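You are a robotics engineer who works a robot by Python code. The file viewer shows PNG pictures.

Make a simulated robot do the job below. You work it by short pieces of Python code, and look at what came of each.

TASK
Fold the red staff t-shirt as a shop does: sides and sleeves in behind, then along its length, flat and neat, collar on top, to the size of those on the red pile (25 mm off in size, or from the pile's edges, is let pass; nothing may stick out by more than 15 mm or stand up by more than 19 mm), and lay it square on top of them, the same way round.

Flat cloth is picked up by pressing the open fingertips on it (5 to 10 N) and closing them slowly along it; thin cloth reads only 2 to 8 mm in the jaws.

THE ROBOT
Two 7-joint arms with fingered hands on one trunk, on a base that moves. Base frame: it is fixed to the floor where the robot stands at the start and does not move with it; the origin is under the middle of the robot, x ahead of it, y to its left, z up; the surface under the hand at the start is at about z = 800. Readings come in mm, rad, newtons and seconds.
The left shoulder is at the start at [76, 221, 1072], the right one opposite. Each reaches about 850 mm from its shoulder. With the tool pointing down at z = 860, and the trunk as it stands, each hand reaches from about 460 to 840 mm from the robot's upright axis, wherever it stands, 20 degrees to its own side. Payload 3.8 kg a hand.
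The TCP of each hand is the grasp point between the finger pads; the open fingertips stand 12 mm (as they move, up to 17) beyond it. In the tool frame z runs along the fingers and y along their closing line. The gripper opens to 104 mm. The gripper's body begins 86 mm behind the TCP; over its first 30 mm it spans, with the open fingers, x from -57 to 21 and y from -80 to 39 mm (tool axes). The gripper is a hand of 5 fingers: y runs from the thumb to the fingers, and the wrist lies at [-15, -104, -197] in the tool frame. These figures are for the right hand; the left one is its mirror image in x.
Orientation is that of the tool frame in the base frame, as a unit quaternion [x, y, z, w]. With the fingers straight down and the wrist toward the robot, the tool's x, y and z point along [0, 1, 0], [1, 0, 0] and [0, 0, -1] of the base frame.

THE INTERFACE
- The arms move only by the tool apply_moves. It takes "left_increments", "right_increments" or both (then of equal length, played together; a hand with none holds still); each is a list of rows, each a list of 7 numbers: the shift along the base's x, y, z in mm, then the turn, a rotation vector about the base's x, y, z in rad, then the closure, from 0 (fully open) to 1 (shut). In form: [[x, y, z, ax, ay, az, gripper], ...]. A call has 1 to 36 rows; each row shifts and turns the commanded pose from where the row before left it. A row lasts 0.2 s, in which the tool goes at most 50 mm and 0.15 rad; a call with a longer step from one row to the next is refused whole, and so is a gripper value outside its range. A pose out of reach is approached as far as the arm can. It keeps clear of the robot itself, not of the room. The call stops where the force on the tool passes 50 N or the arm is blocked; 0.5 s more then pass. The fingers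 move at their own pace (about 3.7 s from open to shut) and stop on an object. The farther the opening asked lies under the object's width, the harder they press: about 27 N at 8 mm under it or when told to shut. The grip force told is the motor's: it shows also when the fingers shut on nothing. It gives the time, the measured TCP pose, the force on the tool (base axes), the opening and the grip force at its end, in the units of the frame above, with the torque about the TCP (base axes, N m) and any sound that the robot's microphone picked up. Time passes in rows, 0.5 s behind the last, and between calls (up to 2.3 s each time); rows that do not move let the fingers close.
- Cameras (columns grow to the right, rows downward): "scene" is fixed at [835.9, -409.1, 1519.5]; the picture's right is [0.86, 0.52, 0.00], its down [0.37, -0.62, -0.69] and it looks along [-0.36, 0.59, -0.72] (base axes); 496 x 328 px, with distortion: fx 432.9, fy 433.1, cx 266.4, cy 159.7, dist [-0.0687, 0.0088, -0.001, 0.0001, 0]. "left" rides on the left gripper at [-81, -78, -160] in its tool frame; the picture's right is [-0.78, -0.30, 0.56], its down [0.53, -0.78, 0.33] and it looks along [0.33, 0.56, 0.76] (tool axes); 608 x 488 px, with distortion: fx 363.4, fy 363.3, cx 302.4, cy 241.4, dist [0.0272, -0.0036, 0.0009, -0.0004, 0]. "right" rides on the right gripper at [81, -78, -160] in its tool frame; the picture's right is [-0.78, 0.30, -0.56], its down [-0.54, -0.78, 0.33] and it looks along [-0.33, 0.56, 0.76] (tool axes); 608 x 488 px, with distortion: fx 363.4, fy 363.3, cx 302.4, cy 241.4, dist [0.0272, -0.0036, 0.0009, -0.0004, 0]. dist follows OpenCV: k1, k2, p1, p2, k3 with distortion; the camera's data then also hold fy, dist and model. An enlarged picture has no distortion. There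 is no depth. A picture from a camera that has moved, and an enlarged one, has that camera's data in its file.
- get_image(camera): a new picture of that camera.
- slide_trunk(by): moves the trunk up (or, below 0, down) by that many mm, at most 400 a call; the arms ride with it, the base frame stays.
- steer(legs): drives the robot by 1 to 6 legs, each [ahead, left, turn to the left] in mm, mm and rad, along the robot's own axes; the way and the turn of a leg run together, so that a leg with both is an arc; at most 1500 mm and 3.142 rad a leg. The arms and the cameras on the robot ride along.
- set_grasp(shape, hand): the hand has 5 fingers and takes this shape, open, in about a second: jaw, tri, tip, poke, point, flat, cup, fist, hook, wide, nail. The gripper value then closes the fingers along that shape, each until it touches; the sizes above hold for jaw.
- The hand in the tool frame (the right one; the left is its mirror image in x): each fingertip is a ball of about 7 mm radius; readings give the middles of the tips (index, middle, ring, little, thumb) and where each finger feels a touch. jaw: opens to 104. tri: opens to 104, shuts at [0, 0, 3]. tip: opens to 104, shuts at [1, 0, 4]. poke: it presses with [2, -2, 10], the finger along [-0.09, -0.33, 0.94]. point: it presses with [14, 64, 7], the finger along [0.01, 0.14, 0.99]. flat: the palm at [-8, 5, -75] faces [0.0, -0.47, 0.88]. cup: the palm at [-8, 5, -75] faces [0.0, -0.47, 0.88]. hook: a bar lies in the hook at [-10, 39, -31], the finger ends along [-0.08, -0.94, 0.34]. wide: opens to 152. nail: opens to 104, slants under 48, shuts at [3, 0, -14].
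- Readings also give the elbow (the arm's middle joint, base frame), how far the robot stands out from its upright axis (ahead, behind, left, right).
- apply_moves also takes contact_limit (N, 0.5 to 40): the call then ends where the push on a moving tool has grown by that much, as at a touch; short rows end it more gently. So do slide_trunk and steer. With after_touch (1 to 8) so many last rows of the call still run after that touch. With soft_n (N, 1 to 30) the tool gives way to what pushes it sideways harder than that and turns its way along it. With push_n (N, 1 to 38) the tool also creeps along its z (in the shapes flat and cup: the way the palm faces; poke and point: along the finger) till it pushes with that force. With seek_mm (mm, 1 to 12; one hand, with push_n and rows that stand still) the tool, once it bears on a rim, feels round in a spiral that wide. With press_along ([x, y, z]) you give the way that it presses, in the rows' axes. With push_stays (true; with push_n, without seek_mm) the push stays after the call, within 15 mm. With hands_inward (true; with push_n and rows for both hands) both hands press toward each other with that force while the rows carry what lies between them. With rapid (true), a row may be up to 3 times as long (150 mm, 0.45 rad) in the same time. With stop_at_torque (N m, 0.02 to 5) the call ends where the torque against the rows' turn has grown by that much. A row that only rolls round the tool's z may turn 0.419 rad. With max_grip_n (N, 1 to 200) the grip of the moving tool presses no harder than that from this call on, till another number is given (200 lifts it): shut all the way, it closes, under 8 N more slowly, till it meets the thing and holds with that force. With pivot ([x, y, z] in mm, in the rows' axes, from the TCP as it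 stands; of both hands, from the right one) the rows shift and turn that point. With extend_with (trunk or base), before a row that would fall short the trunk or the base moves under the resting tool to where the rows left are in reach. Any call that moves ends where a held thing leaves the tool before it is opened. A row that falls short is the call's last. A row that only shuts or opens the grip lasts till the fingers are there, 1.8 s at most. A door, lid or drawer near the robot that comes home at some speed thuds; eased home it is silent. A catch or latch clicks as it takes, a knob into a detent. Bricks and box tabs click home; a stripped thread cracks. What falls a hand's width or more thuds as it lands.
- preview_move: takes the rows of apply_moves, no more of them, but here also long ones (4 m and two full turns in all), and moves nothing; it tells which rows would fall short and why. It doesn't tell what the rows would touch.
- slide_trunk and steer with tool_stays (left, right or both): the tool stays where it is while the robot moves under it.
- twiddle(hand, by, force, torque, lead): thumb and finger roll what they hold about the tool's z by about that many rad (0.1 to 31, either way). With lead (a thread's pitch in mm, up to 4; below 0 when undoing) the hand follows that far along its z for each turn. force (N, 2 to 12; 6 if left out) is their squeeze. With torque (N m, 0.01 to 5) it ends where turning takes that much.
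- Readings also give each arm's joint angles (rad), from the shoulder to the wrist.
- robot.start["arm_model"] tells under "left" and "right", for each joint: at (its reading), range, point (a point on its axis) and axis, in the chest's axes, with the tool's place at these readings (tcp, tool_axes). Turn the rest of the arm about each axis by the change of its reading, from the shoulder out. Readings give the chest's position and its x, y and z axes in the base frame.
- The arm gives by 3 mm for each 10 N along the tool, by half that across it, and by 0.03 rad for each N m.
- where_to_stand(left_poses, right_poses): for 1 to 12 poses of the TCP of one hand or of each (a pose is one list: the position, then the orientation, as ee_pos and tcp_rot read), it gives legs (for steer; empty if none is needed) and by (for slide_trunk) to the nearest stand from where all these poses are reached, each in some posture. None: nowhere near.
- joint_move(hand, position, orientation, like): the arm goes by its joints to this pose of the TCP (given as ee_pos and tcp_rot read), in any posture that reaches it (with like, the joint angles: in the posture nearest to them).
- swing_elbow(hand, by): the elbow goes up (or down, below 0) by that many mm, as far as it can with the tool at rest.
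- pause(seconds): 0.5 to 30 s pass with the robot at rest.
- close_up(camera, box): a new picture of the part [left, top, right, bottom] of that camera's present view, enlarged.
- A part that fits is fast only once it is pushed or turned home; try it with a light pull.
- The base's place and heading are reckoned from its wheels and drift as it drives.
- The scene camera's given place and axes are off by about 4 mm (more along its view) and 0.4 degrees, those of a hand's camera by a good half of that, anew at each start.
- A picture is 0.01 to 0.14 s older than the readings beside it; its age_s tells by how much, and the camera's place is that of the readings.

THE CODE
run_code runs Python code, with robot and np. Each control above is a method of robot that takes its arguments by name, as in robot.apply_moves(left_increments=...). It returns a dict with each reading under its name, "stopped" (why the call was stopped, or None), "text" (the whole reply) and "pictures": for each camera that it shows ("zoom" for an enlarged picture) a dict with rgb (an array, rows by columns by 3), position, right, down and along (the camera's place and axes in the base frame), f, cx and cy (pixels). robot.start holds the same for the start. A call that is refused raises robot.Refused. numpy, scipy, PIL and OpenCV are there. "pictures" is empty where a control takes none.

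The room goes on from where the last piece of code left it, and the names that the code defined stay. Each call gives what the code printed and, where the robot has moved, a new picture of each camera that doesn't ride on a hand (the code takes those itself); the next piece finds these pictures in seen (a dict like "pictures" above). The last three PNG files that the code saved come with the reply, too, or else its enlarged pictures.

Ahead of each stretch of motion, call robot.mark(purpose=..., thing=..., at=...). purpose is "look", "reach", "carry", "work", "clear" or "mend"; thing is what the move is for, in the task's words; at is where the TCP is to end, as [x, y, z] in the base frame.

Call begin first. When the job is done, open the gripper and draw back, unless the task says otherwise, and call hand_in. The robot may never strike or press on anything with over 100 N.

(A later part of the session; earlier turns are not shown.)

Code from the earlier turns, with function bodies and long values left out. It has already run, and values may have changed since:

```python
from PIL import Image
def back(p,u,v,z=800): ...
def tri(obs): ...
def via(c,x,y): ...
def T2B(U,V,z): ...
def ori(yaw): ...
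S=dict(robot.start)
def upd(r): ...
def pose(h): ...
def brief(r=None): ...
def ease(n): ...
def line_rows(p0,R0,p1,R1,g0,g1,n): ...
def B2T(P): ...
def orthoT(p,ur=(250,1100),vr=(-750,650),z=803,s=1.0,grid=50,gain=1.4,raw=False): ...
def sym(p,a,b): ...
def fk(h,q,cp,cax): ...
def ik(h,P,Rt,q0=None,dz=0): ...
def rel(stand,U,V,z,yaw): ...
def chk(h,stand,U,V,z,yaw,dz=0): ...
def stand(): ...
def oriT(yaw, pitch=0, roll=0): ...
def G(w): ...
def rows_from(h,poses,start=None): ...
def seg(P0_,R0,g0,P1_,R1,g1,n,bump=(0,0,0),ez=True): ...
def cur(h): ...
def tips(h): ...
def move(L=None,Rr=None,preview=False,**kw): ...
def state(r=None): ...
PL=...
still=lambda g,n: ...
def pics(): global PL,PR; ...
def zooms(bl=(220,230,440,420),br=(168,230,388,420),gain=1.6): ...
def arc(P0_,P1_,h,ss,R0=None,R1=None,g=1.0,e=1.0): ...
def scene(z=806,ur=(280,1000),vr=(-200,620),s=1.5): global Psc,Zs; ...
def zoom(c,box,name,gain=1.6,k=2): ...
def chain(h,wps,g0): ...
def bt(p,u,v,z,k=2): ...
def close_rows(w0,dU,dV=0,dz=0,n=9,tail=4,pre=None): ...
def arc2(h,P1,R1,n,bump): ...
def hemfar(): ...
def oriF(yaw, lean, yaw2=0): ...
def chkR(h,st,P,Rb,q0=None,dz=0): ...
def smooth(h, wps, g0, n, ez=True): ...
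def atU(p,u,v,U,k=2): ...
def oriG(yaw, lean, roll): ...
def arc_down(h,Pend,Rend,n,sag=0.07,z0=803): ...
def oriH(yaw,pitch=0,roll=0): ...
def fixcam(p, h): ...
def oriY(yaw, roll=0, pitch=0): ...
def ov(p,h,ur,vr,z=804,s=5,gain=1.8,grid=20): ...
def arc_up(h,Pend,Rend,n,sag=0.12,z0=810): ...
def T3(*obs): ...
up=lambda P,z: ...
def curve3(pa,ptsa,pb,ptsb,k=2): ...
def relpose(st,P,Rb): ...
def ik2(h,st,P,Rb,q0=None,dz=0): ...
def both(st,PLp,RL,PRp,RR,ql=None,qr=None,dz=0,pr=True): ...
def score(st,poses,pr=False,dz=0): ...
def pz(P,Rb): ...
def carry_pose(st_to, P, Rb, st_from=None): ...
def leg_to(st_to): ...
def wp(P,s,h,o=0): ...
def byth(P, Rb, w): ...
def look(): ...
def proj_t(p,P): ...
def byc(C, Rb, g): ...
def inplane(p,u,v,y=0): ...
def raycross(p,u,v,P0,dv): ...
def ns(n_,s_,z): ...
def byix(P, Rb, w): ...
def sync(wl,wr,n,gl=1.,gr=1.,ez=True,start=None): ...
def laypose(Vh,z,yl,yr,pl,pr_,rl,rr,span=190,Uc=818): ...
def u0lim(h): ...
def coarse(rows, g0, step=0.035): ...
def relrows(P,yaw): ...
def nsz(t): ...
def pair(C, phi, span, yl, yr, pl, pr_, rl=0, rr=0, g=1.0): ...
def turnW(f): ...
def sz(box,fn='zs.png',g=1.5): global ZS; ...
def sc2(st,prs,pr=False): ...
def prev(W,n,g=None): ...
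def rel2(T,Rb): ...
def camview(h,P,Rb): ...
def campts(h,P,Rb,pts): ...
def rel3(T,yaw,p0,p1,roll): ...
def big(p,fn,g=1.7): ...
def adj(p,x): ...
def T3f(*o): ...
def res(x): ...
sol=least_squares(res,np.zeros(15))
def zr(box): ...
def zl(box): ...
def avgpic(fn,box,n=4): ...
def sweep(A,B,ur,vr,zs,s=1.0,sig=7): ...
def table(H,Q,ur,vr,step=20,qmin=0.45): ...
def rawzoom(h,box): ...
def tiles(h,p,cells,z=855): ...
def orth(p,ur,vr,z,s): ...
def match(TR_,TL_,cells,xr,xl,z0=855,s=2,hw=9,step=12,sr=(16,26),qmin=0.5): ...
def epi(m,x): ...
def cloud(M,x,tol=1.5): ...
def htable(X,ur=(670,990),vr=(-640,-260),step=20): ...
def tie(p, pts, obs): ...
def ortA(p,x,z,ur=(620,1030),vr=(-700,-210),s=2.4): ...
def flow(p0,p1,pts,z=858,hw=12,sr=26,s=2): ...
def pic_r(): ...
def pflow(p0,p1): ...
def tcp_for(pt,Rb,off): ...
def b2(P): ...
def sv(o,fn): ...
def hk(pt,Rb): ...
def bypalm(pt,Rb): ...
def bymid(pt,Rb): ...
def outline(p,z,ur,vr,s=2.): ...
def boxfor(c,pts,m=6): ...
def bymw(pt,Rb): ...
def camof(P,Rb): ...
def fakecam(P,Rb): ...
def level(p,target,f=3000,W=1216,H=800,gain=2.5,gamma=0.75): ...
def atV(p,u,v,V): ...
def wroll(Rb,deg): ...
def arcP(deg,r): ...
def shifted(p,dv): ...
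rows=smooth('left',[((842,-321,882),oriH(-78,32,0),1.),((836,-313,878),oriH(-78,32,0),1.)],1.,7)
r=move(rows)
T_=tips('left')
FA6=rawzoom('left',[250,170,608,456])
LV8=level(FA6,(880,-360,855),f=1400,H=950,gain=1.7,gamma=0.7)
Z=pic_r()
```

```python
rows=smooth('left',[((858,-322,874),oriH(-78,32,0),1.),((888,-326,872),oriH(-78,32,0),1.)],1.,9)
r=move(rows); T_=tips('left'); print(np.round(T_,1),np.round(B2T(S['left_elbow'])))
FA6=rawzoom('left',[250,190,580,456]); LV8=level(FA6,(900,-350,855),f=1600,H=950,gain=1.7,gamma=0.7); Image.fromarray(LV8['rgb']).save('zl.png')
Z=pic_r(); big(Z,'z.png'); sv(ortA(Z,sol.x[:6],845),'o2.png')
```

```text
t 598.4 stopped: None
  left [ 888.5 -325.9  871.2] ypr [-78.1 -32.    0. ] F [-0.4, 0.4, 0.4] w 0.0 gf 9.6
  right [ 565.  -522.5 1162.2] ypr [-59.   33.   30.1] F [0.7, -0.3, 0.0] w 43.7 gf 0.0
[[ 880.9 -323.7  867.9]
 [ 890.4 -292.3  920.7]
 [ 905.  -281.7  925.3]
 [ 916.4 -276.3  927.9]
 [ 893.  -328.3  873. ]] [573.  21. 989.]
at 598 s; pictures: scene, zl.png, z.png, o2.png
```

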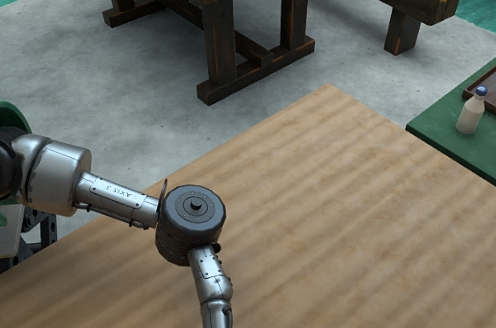

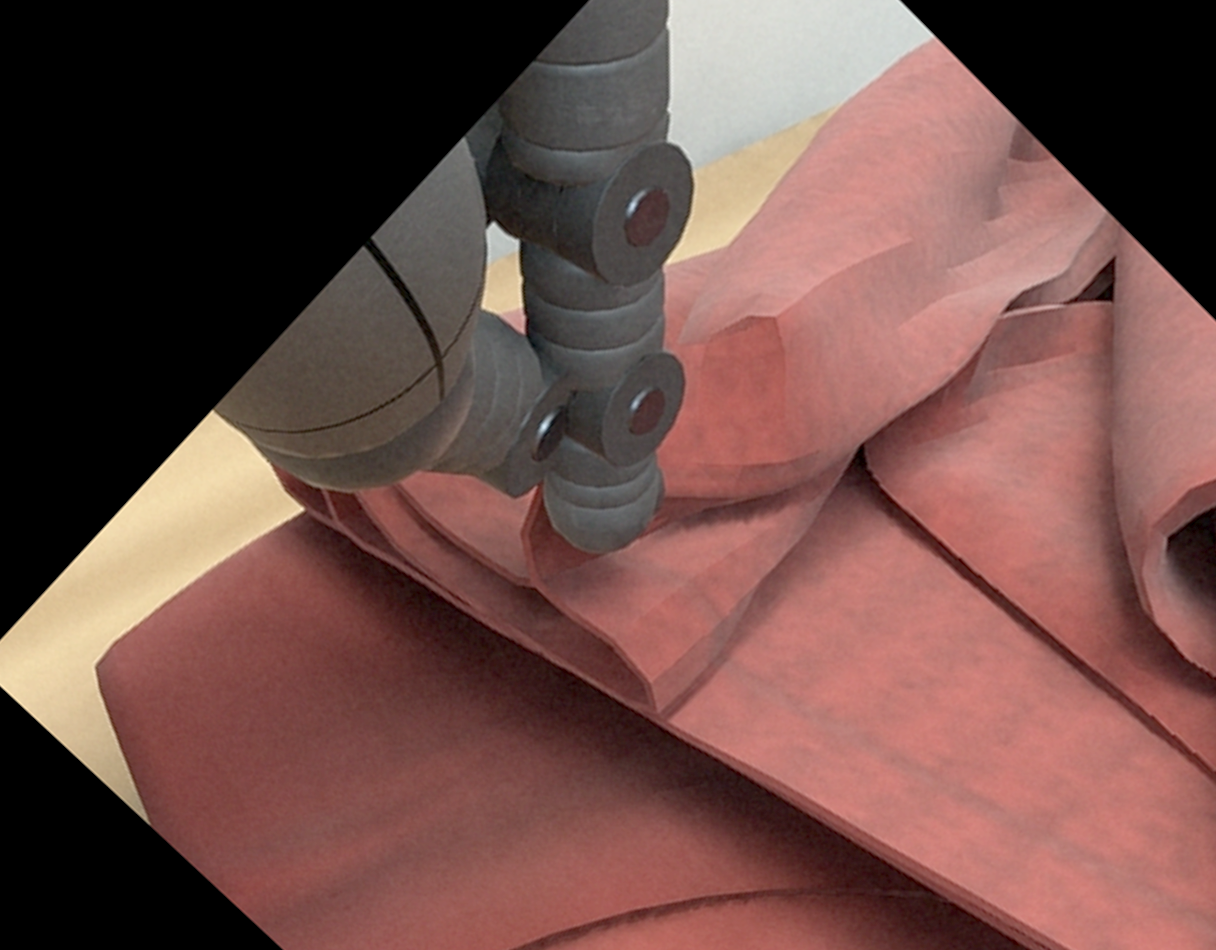

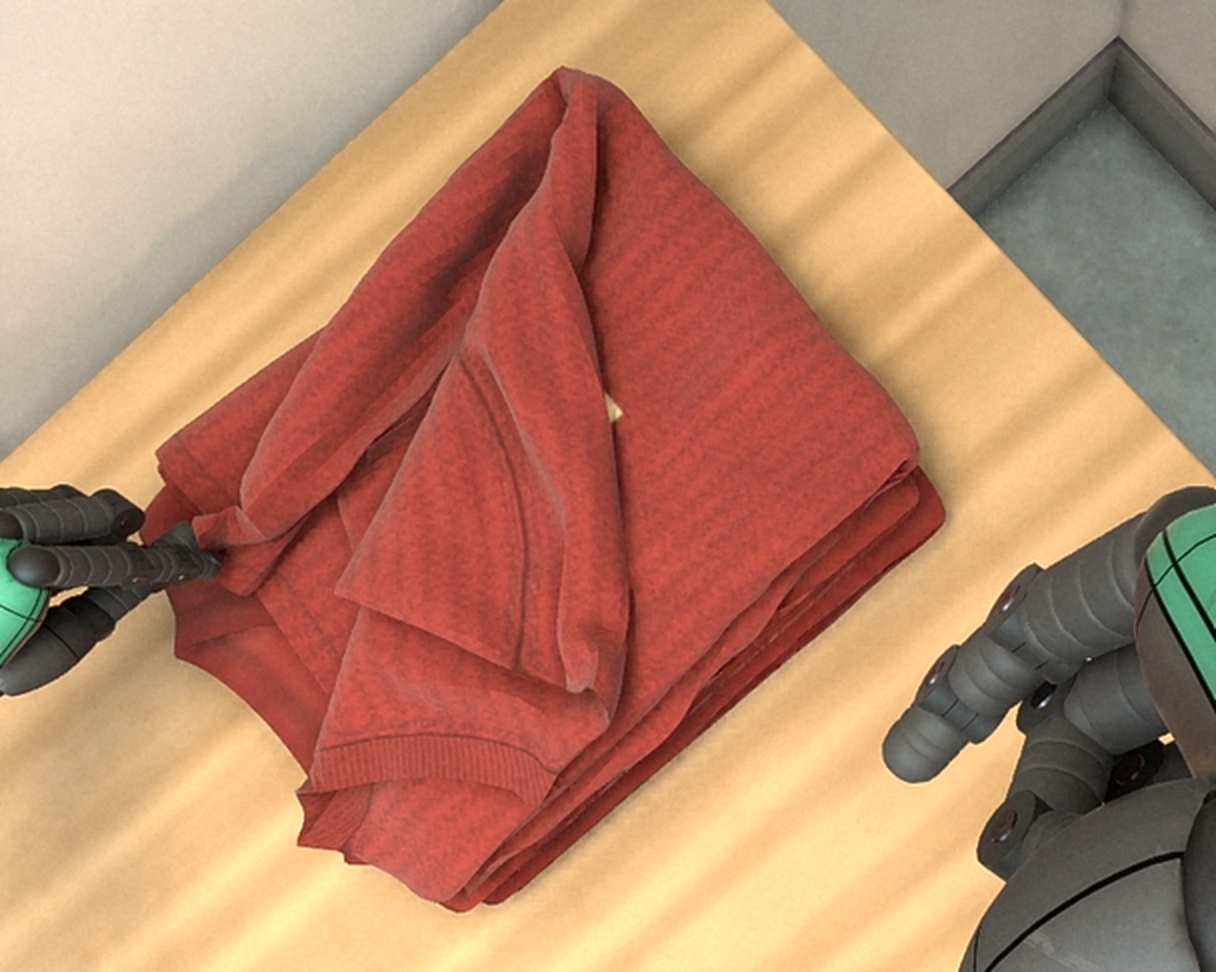

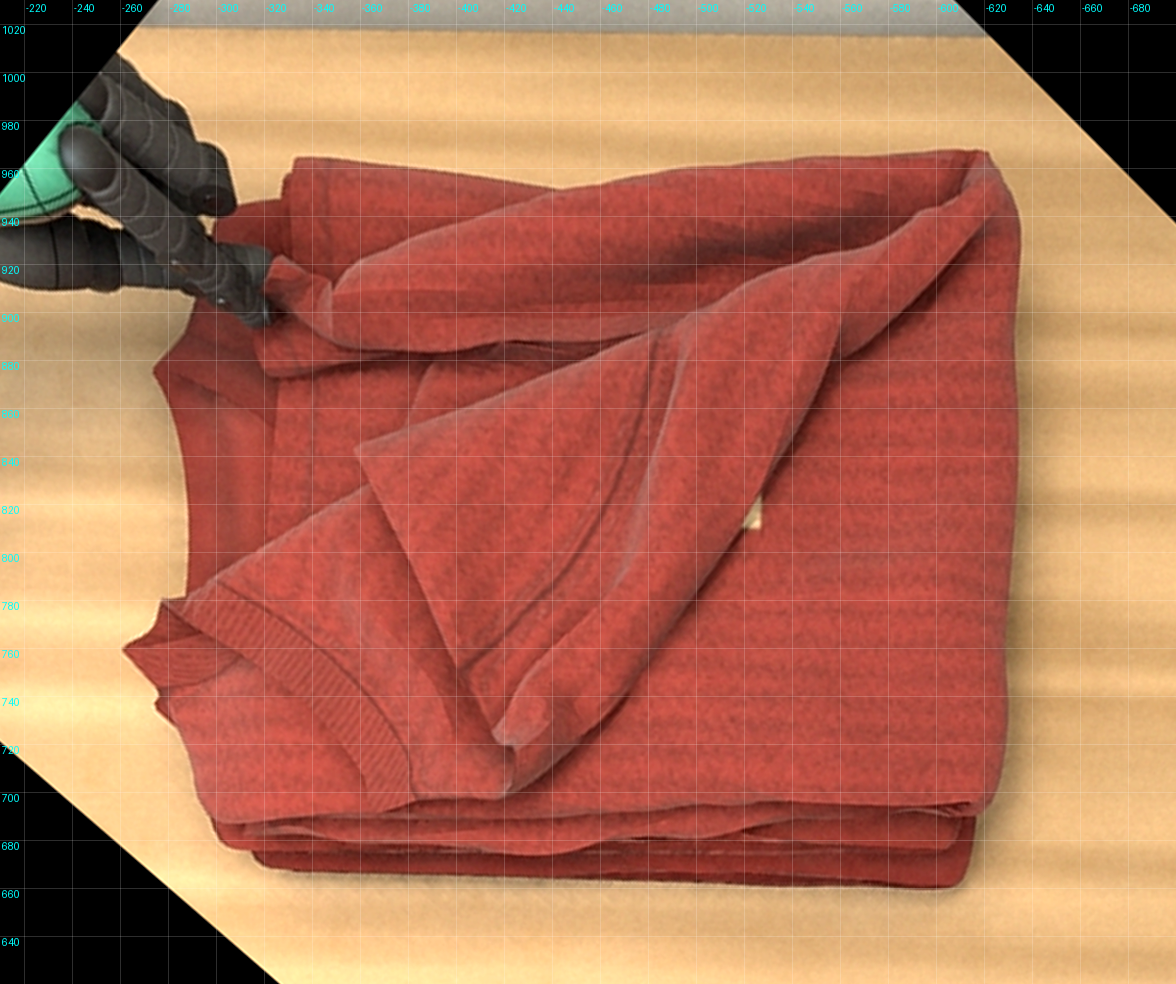

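```python
P0,Rc=cur('left')
rows=[(P0+[0,3,0],Rc,G(6)),(P0+[0,5,1],Rc,G(14)),(P0+[0,9,3],Rc,G(24)),(P0+[0,14,6],Rc,G(34)),(P0+[-2,22,8],oriH(-78,36,0),G(34)),(P0+[-4,28,8],oriH(-78,41,0),G(34)),(P0+[-5,30,6],oriH(-78,45,0),G(34))]
r=move(rows); T_=tips('left'); print(np.round(T_,1),np.round(B2T(S['left_elbow'])))
FA6=rawzoom('left',[280,210,540,418]); LVa=level(FA6,(895,-330,850),f=2200,H=950,gain=1.7,gamma=0.7); Image.fromarray(LVa['rgb']).save('zl.png')
Za=zr([30,120,150,220]); big(Za,'zr.png',1.9)
Z=pic_r(); sv(ortA(Z,sol.x[:6],845),'o2.png')
```

```text
t 600.3 stopped: None
  left [ 884.3 -296.1  877.4] ypr [-77.9 -45.1  -0. ] F [-0.5, 0.2, 0.6] w 35.5 gf 0.1
  right [ 565.2 -522.5 1162.3] ypr [-59.   33.   30.1] F [0.7, -0.3, -0.2] w 43.7 gf 0.1
[[ 888.1 -316.7  892.4]
 [ 885.2 -259.3  907.2]
 [ 900.3 -248.2  911.1]
 [ 908.9 -240.3  915.5]
 [ 880.4 -280.8  857.6]] [549.  36. 963.]
at 600 s; pictures: scene, zl.png, zr.png, o2.png
```

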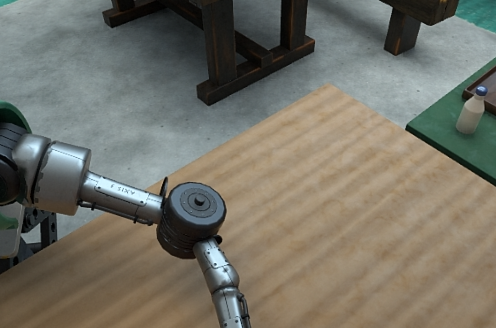

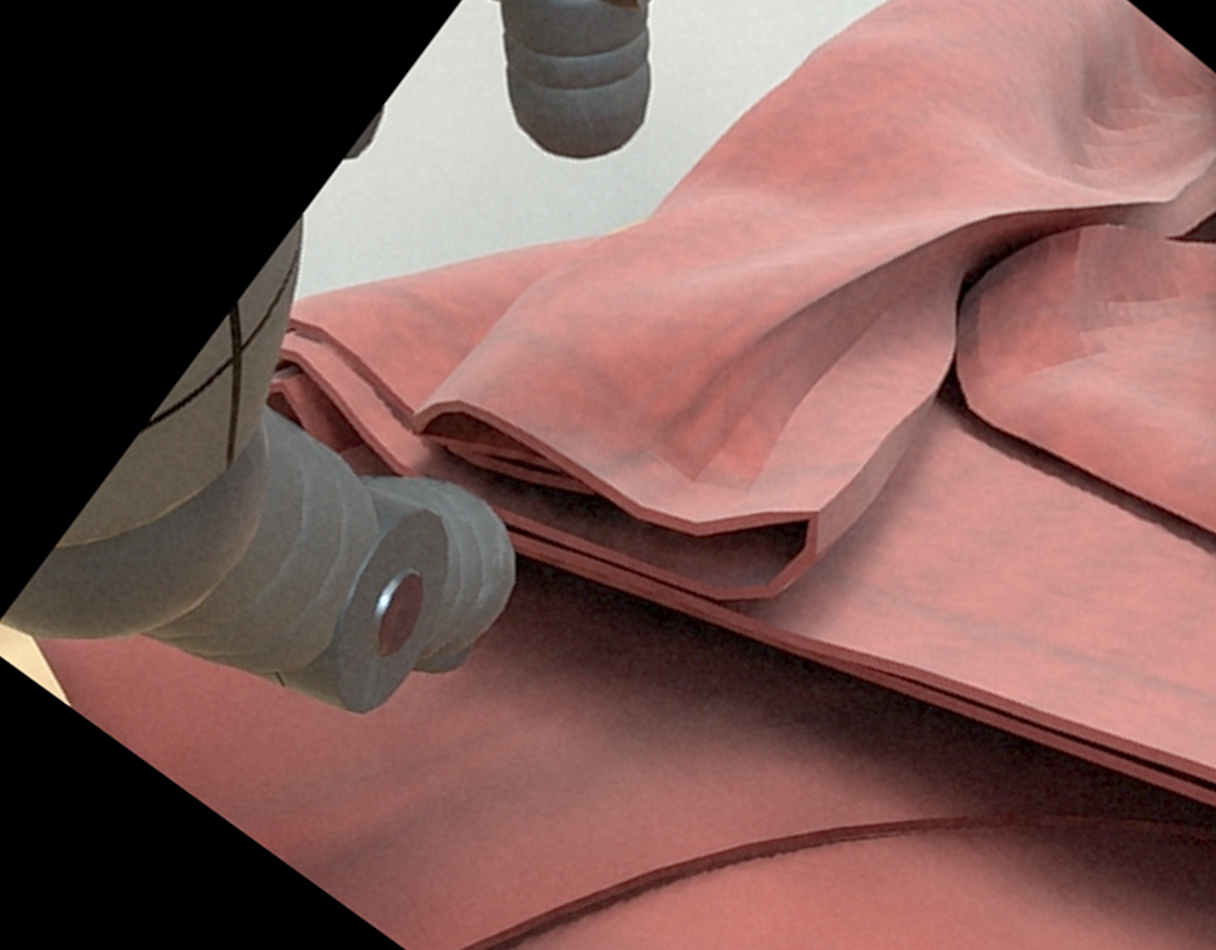

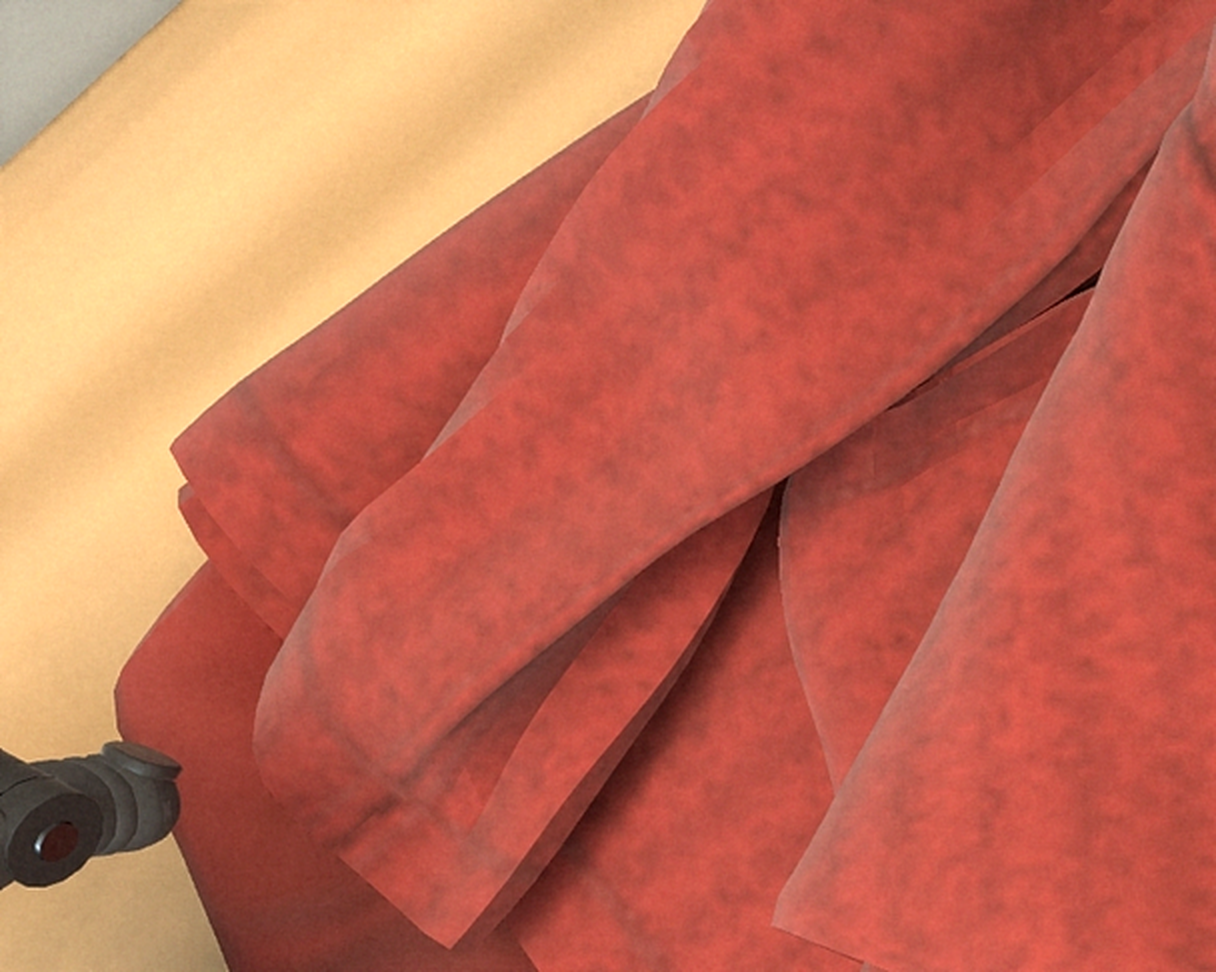

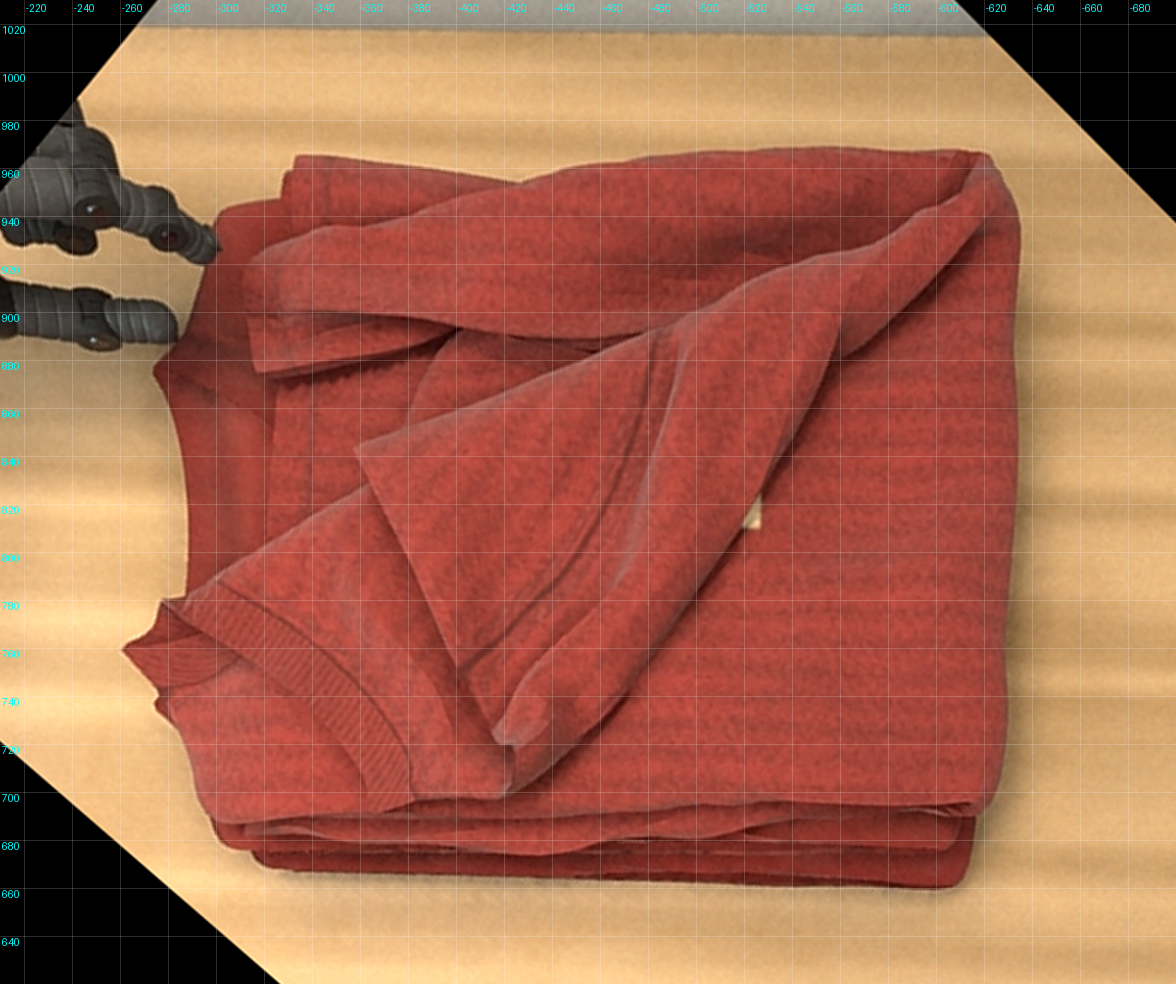

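```python
Rt=tie(Za,[T_[0]],[(135/2,795/2)]); Lt=tie(LVa,[T_[4]],[(432,575)])
for nm,a,b in [('top corner',(816,514),(452,946)),('kink',(697,532),(335,850)),('seam end',(640,505),(320,835)),('pleat crest',(418,420),(255,745)),('cuff tip',(962,285),(788,485))]:
    print(nm,T3((Lt,*a),(Rt,b[0]/2,b[1]/2)))
for z in (837,840): print('body hem',z,[bt(Lt,u,v,z,1).tolist() for u,v in [(520,525),(720,605),(1000,705)]],'bottom ply',bt(Lt,765,598,z+3,1))
```

```text
shift [-4.8  3.  -1.8]
shift [ 0.2  1.1 -1.7]
top corner (array([ 863.9, -319. ,  853.9]), array([0.5, 0.5]))
kink (array([ 881.3, -317. ,  852.8]), array([5.4, 5.4]))
seam end (array([ 886.1, -316.4,  853.6]), array([3.7, 3.7]))
pleat crest (array([ 908.6, -315.3,  854.8]), array([1.5, 1.5]))
cuff tip (array([ 885.6, -400.6,  851.7]), array([3.3, 3.3]))
body hem 837 [[911.0, -334.1, 837.0], [880.5, -328.3, 837.0], [846.3, -323.8, 837.0]] bottom ply [ 874.2 -326.7  840. ]
body hem 840 [[906.6, -328.3, 840.0], [877.1, -322.6, 840.0], [844.0, -318.3, 840.0]] bottom ply [ 870.8 -321.   843. ]
at 600 s; pictures: none, as the robot has not moved
```

```python
RG=oriH(-80,42,0)
robot.mark(purpose='mend',thing='corner of the far flap of the red staff t-shirt',at=b2(byth((874,-317,846),RG,8)[0]))
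rows=[byth(p,Rb,34) for p,Rb in [((878,-286,853),oriH(-79,44,0)),((875,-294,847),RG),((873.5,-301,844),RG),((873,-307,843.5),RG),((873,-312,844),RG),((873,-316,845.5),RG)]]
r=move(rows,contact_limit=1.5); T_=tips('left'); print(np.round(T_,1), r.get('left_touch'),np.round(B2T(S['left_elbow'])))
FA6=rawzoom('left',[270,240,470,400]); LVb=level(FA6,(872,-324,852),f=2700,H=950,gain=1.7,gamma=0.7); Image.fromarray(LVb['rgb']).save('zl.png')
Zb=zr([50,160,130,240]); big(Zb,'zr.png',1.9)
```

```text
t 602.5 stopped: None
  left [ 875.6 -332.8  863.6] ypr [-80.4 -41.9   0.4] F [-0.3, 0.5, 0.4] w 35.5 gf 0.1
  right [ 565.  -522.5 1162.1] ypr [-59.   33.   30.1] F [1.0, -0.2, -0.4] w 43.7 gf 0.1
[[ 878.7 -354.3  877.4]
 [ 878.  -297.7  895.4]
 [ 893.5 -287.5  899.8]
 [ 902.4 -280.2  904.6]
 [ 872.2 -316.3  844.8]] None [557.  19. 951.]
at 602 s; pictures: scene, zl.png, zr.png
```

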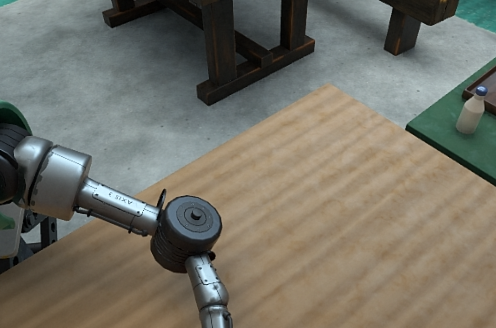

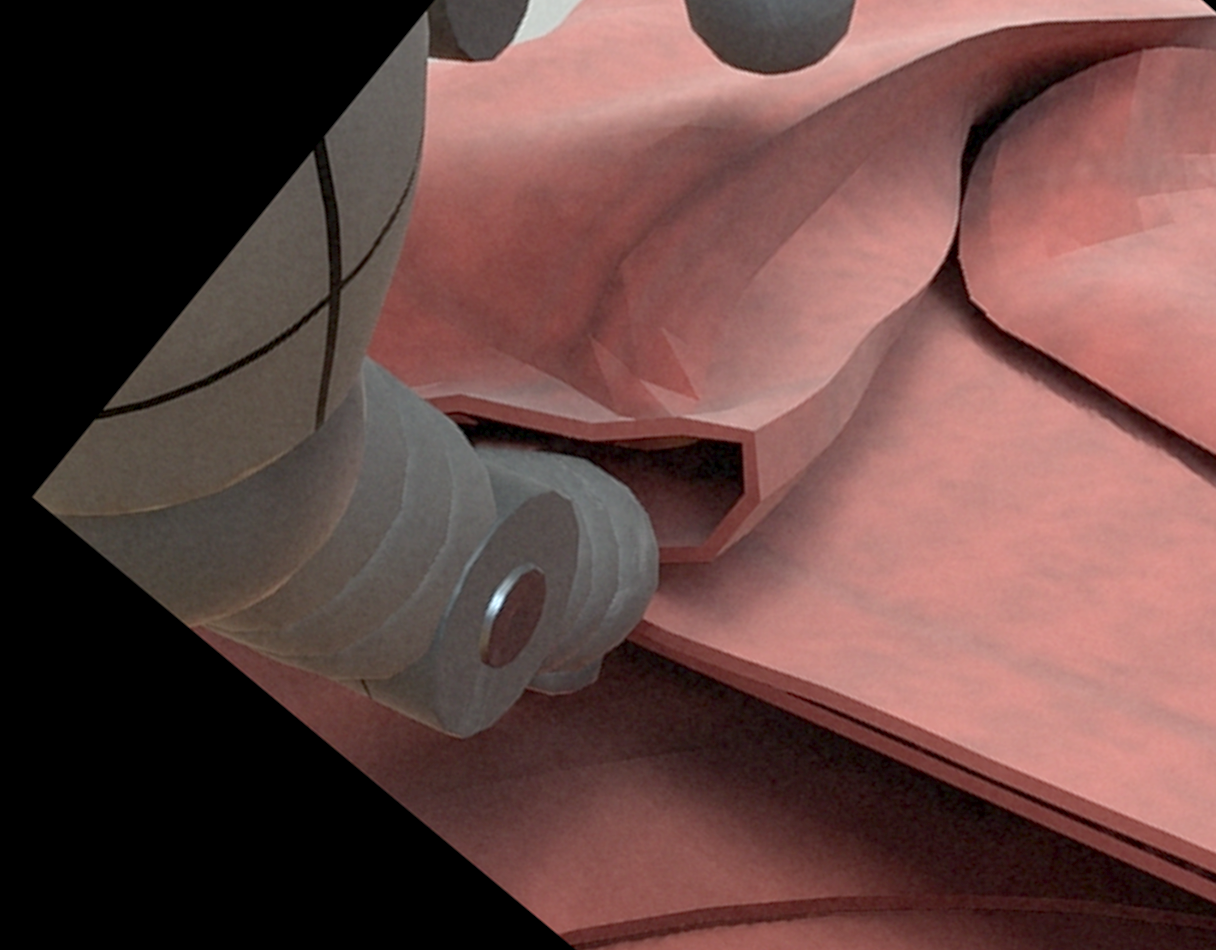

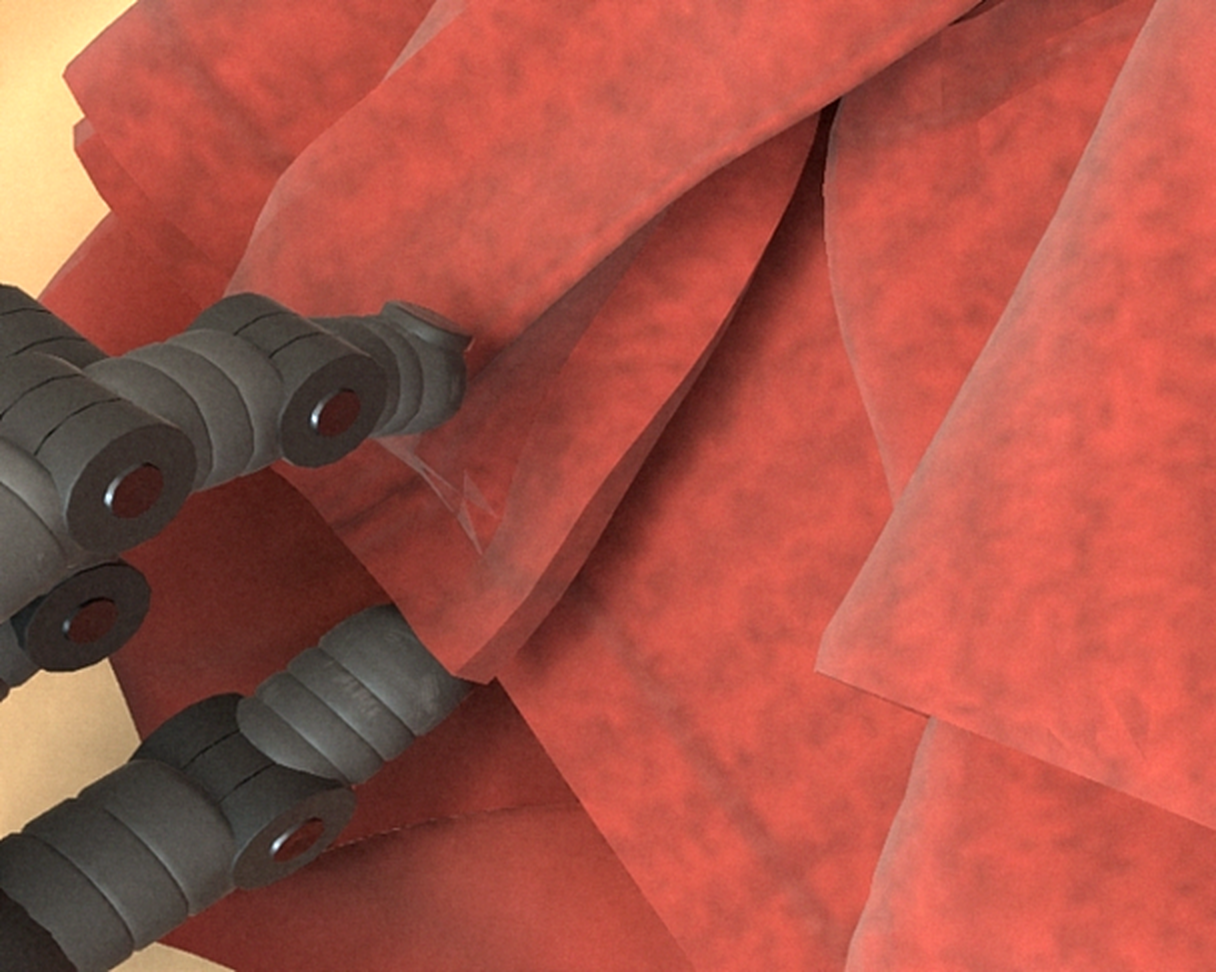

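```python
Ra=oriH(-80,26,0)
rows=[byth((873,-311,844.5),oriH(-80,40,0),34),byth((873,-308,844.5),oriH(-80,34,0),31),byth((873,-308,844),oriH(-80,29,0),28),byth((873,-310,843.5),Ra,25),byth((873,-313.5,843.5),Ra,25)]
r=move(rows,contact_limit=2.0); T_=tips('left'); print(np.round(T_,1), r.get('left_touch'))
FA6=rawzoom('left',[270,240,470,400]); LVb=level(FA6,(872,-324,852),f=2700,H=950,gain=1.7,gamma=0.7); Image.fromarray(LVb['rgb']).save('zl.png')
Zb=zr([50,160,130,240]); big(Zb,'zr.png',1.9)
```

```text
t 604.0 stopped: None
  left [ 875.2 -329.6  855. ] ypr [-80.  -25.9   0.1] F [-0.5, 0.5, 0.7] w 22.3 gf 0.1
  right [ 565.  -522.5 1162.2] ypr [-59.   33.   30.1] F [0.9, -0.1, 0.1] w 43.7 gf 0.0
[[ 874.8 -340.6  858.1]
 [ 879.5 -302.9  898.3]
 [ 894.3 -294.8  904.3]
 [ 904.4 -288.7  909.6]
 [ 871.9 -319.   849.4]] None
at 605 s; pictures: scene, zl.png, zr.png
```

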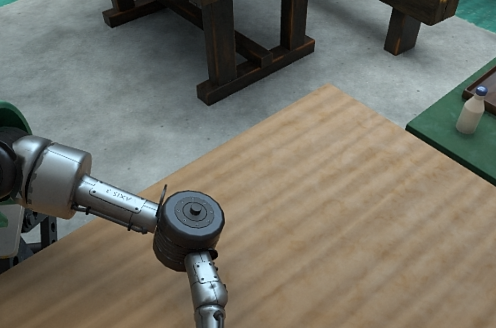

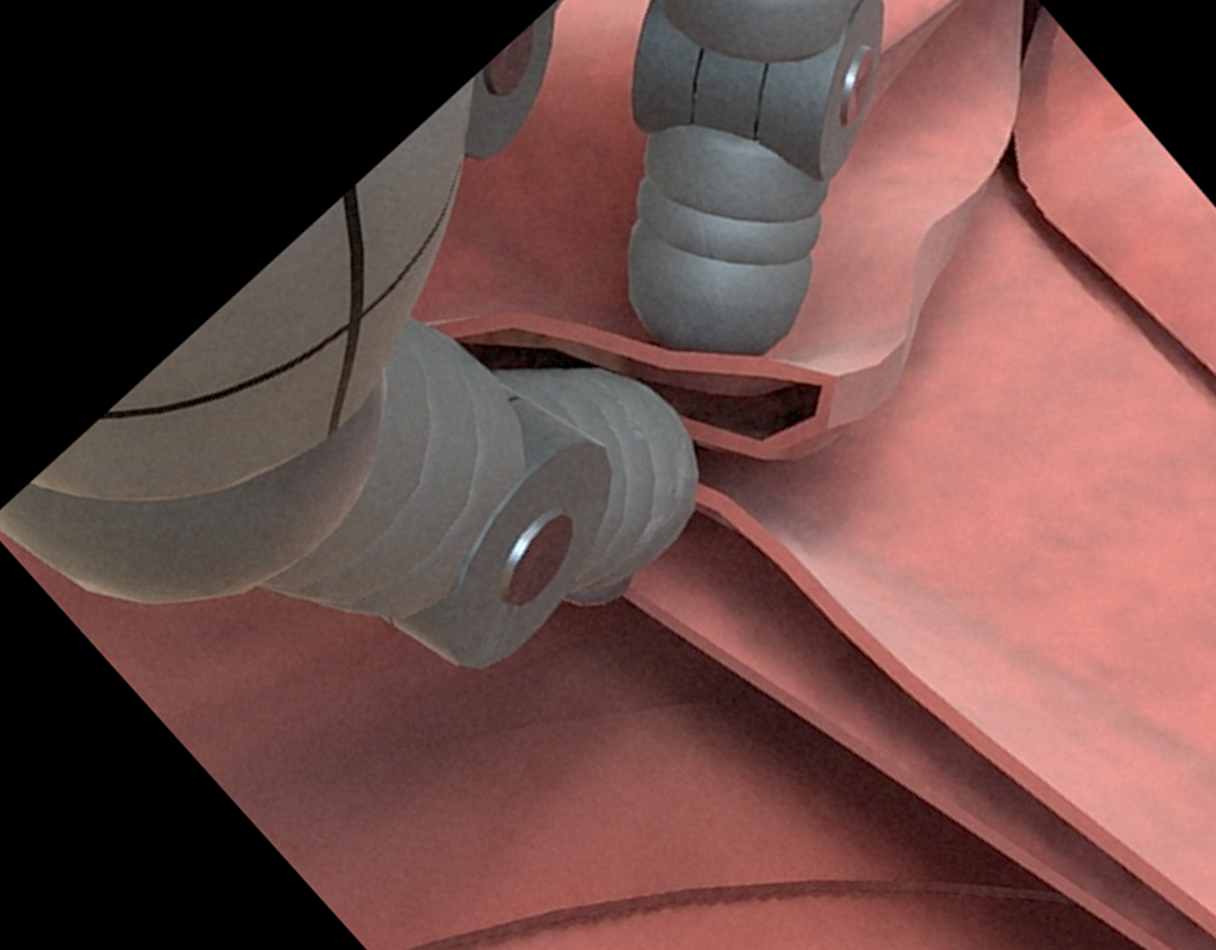

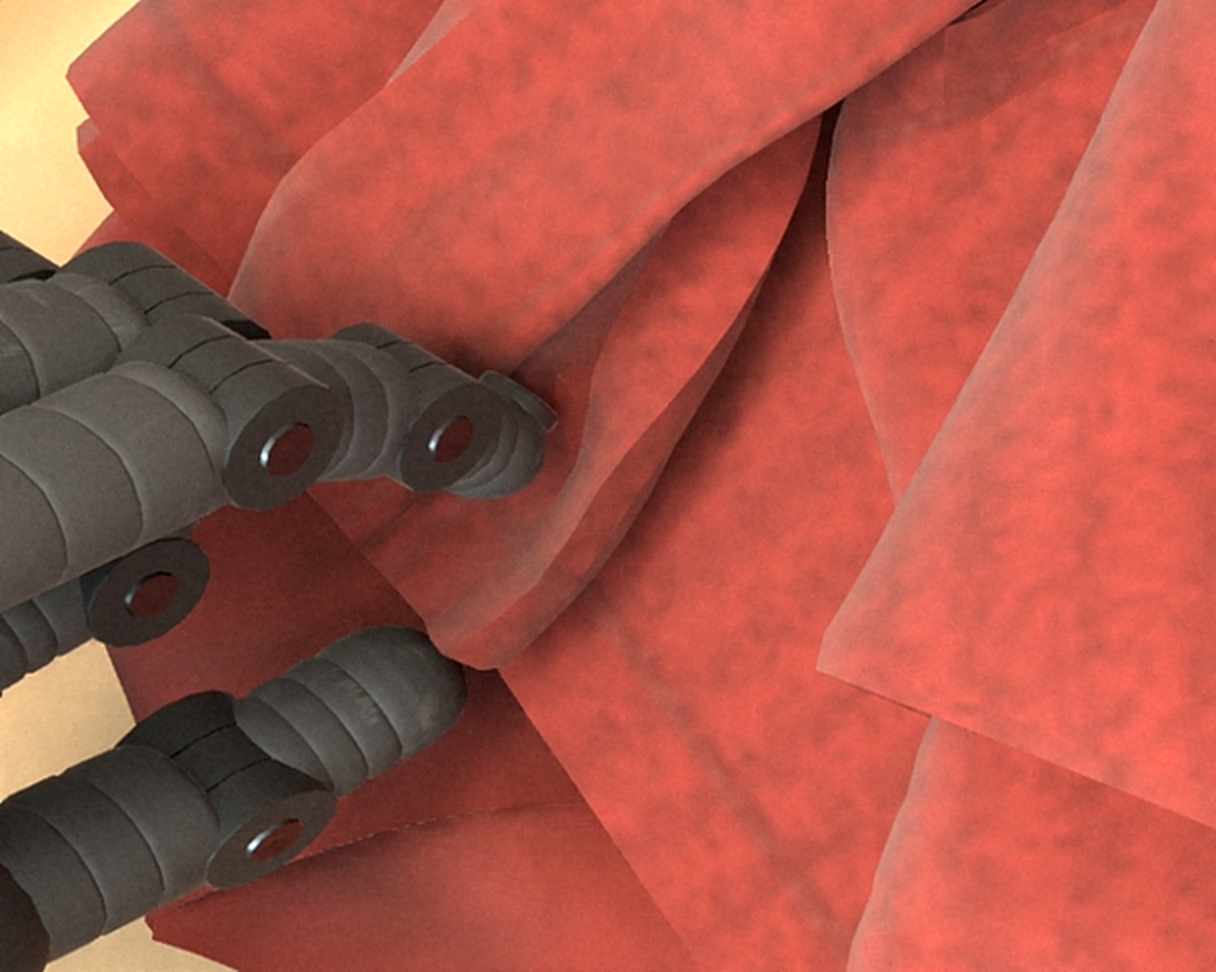

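```python
r=upd(robot.pause(seconds=0.5)); state(r); T_=tips('left'); print(np.round(T_,1),S['left_fingertips'])
FA6=rawzoom('left',[270,240,470,400]); LVb=level(FA6,(872,-324,852),f=2700,H=950,gain=1.7,gamma=0.7); Image.fromarray(LVb['rgb']).save('zl.png')
```

```text
t 605.1 stopped: None
  left [ 875.5 -329.4  855.2] ypr [-80.1 -26.   -0. ] F [-0.4, 0.5, 1.3] w 26.8 gf 0.0
  right [ 564.9 -522.5 1162.2] ypr [-59.   33.   30.1] F [0.7, -0.1, -0.2] w 43.7 gf 0.0
  | left_touch: [-, -, -, -, [-3.7, -23.1, 11.7]]
[[ 878.3 -347.5  859.9]
 [ 880.2 -304.2  896.1]
 [ 895.3 -295.8  902. ]
 [ 906.1 -289.3  907. ]
 [ 871.7 -312.9  842.3]] [[-0.3, 18.5, 3.8], [9.0, -3.7, -47.3], [25.3, -6.2, -55.1], [37.0, -8.1, -61.6], [-0.9, -20.8, 4.2]]
at 605 s; pictures: scene, zl.png
```

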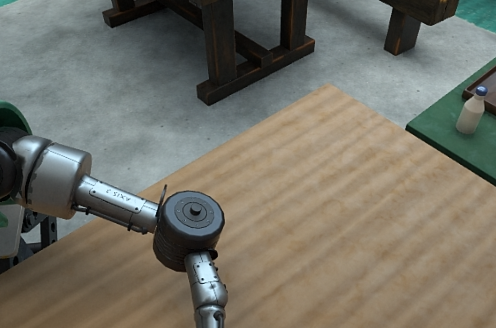

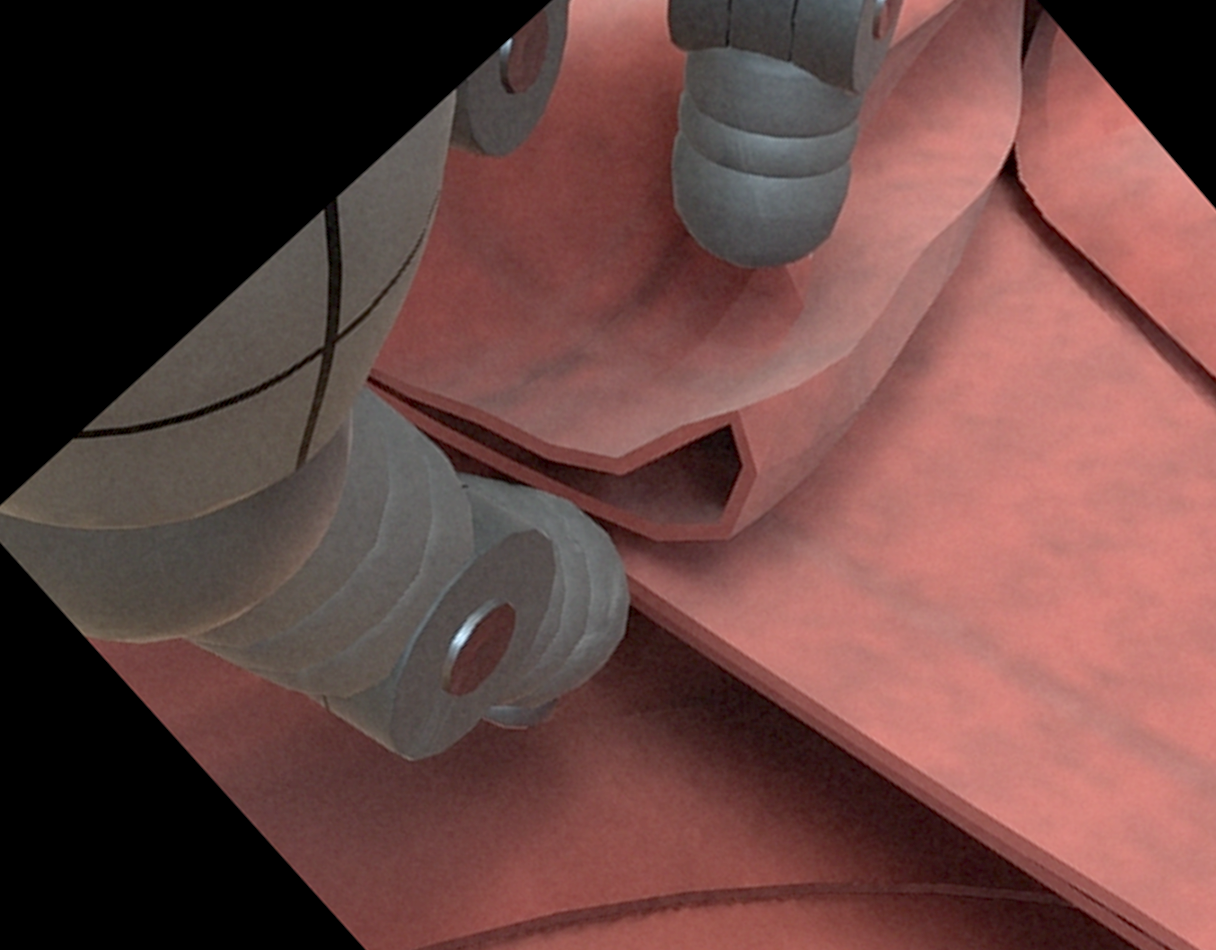

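```python
pics()
big(PL,'a.png',2.0)
p=pic_r(); sv(ortA(p,sol.x[:6],852,ur=(640,1040),vr=(-690,-230),s=2.4),'b.png')
z=rawzoom('left',[270,240,470,400]); c=level(z,(872,-325,848),f=2400); sv(c['rgb'],'c.png')
print(tips('left').round(1)); print(cur('left')[0])
```

```text
[[ 878.3 -347.5  859.9]
 [ 880.2 -304.2  896.1]
 [ 895.3 -295.8  902. ]
 [ 906.1 -289.3  907. ]
 [ 871.7 -312.9  842.3]]
[ 875.4570985  -329.37469344  855.2       ]
at 605 s; pictures: a.png, b.png, c.png
```

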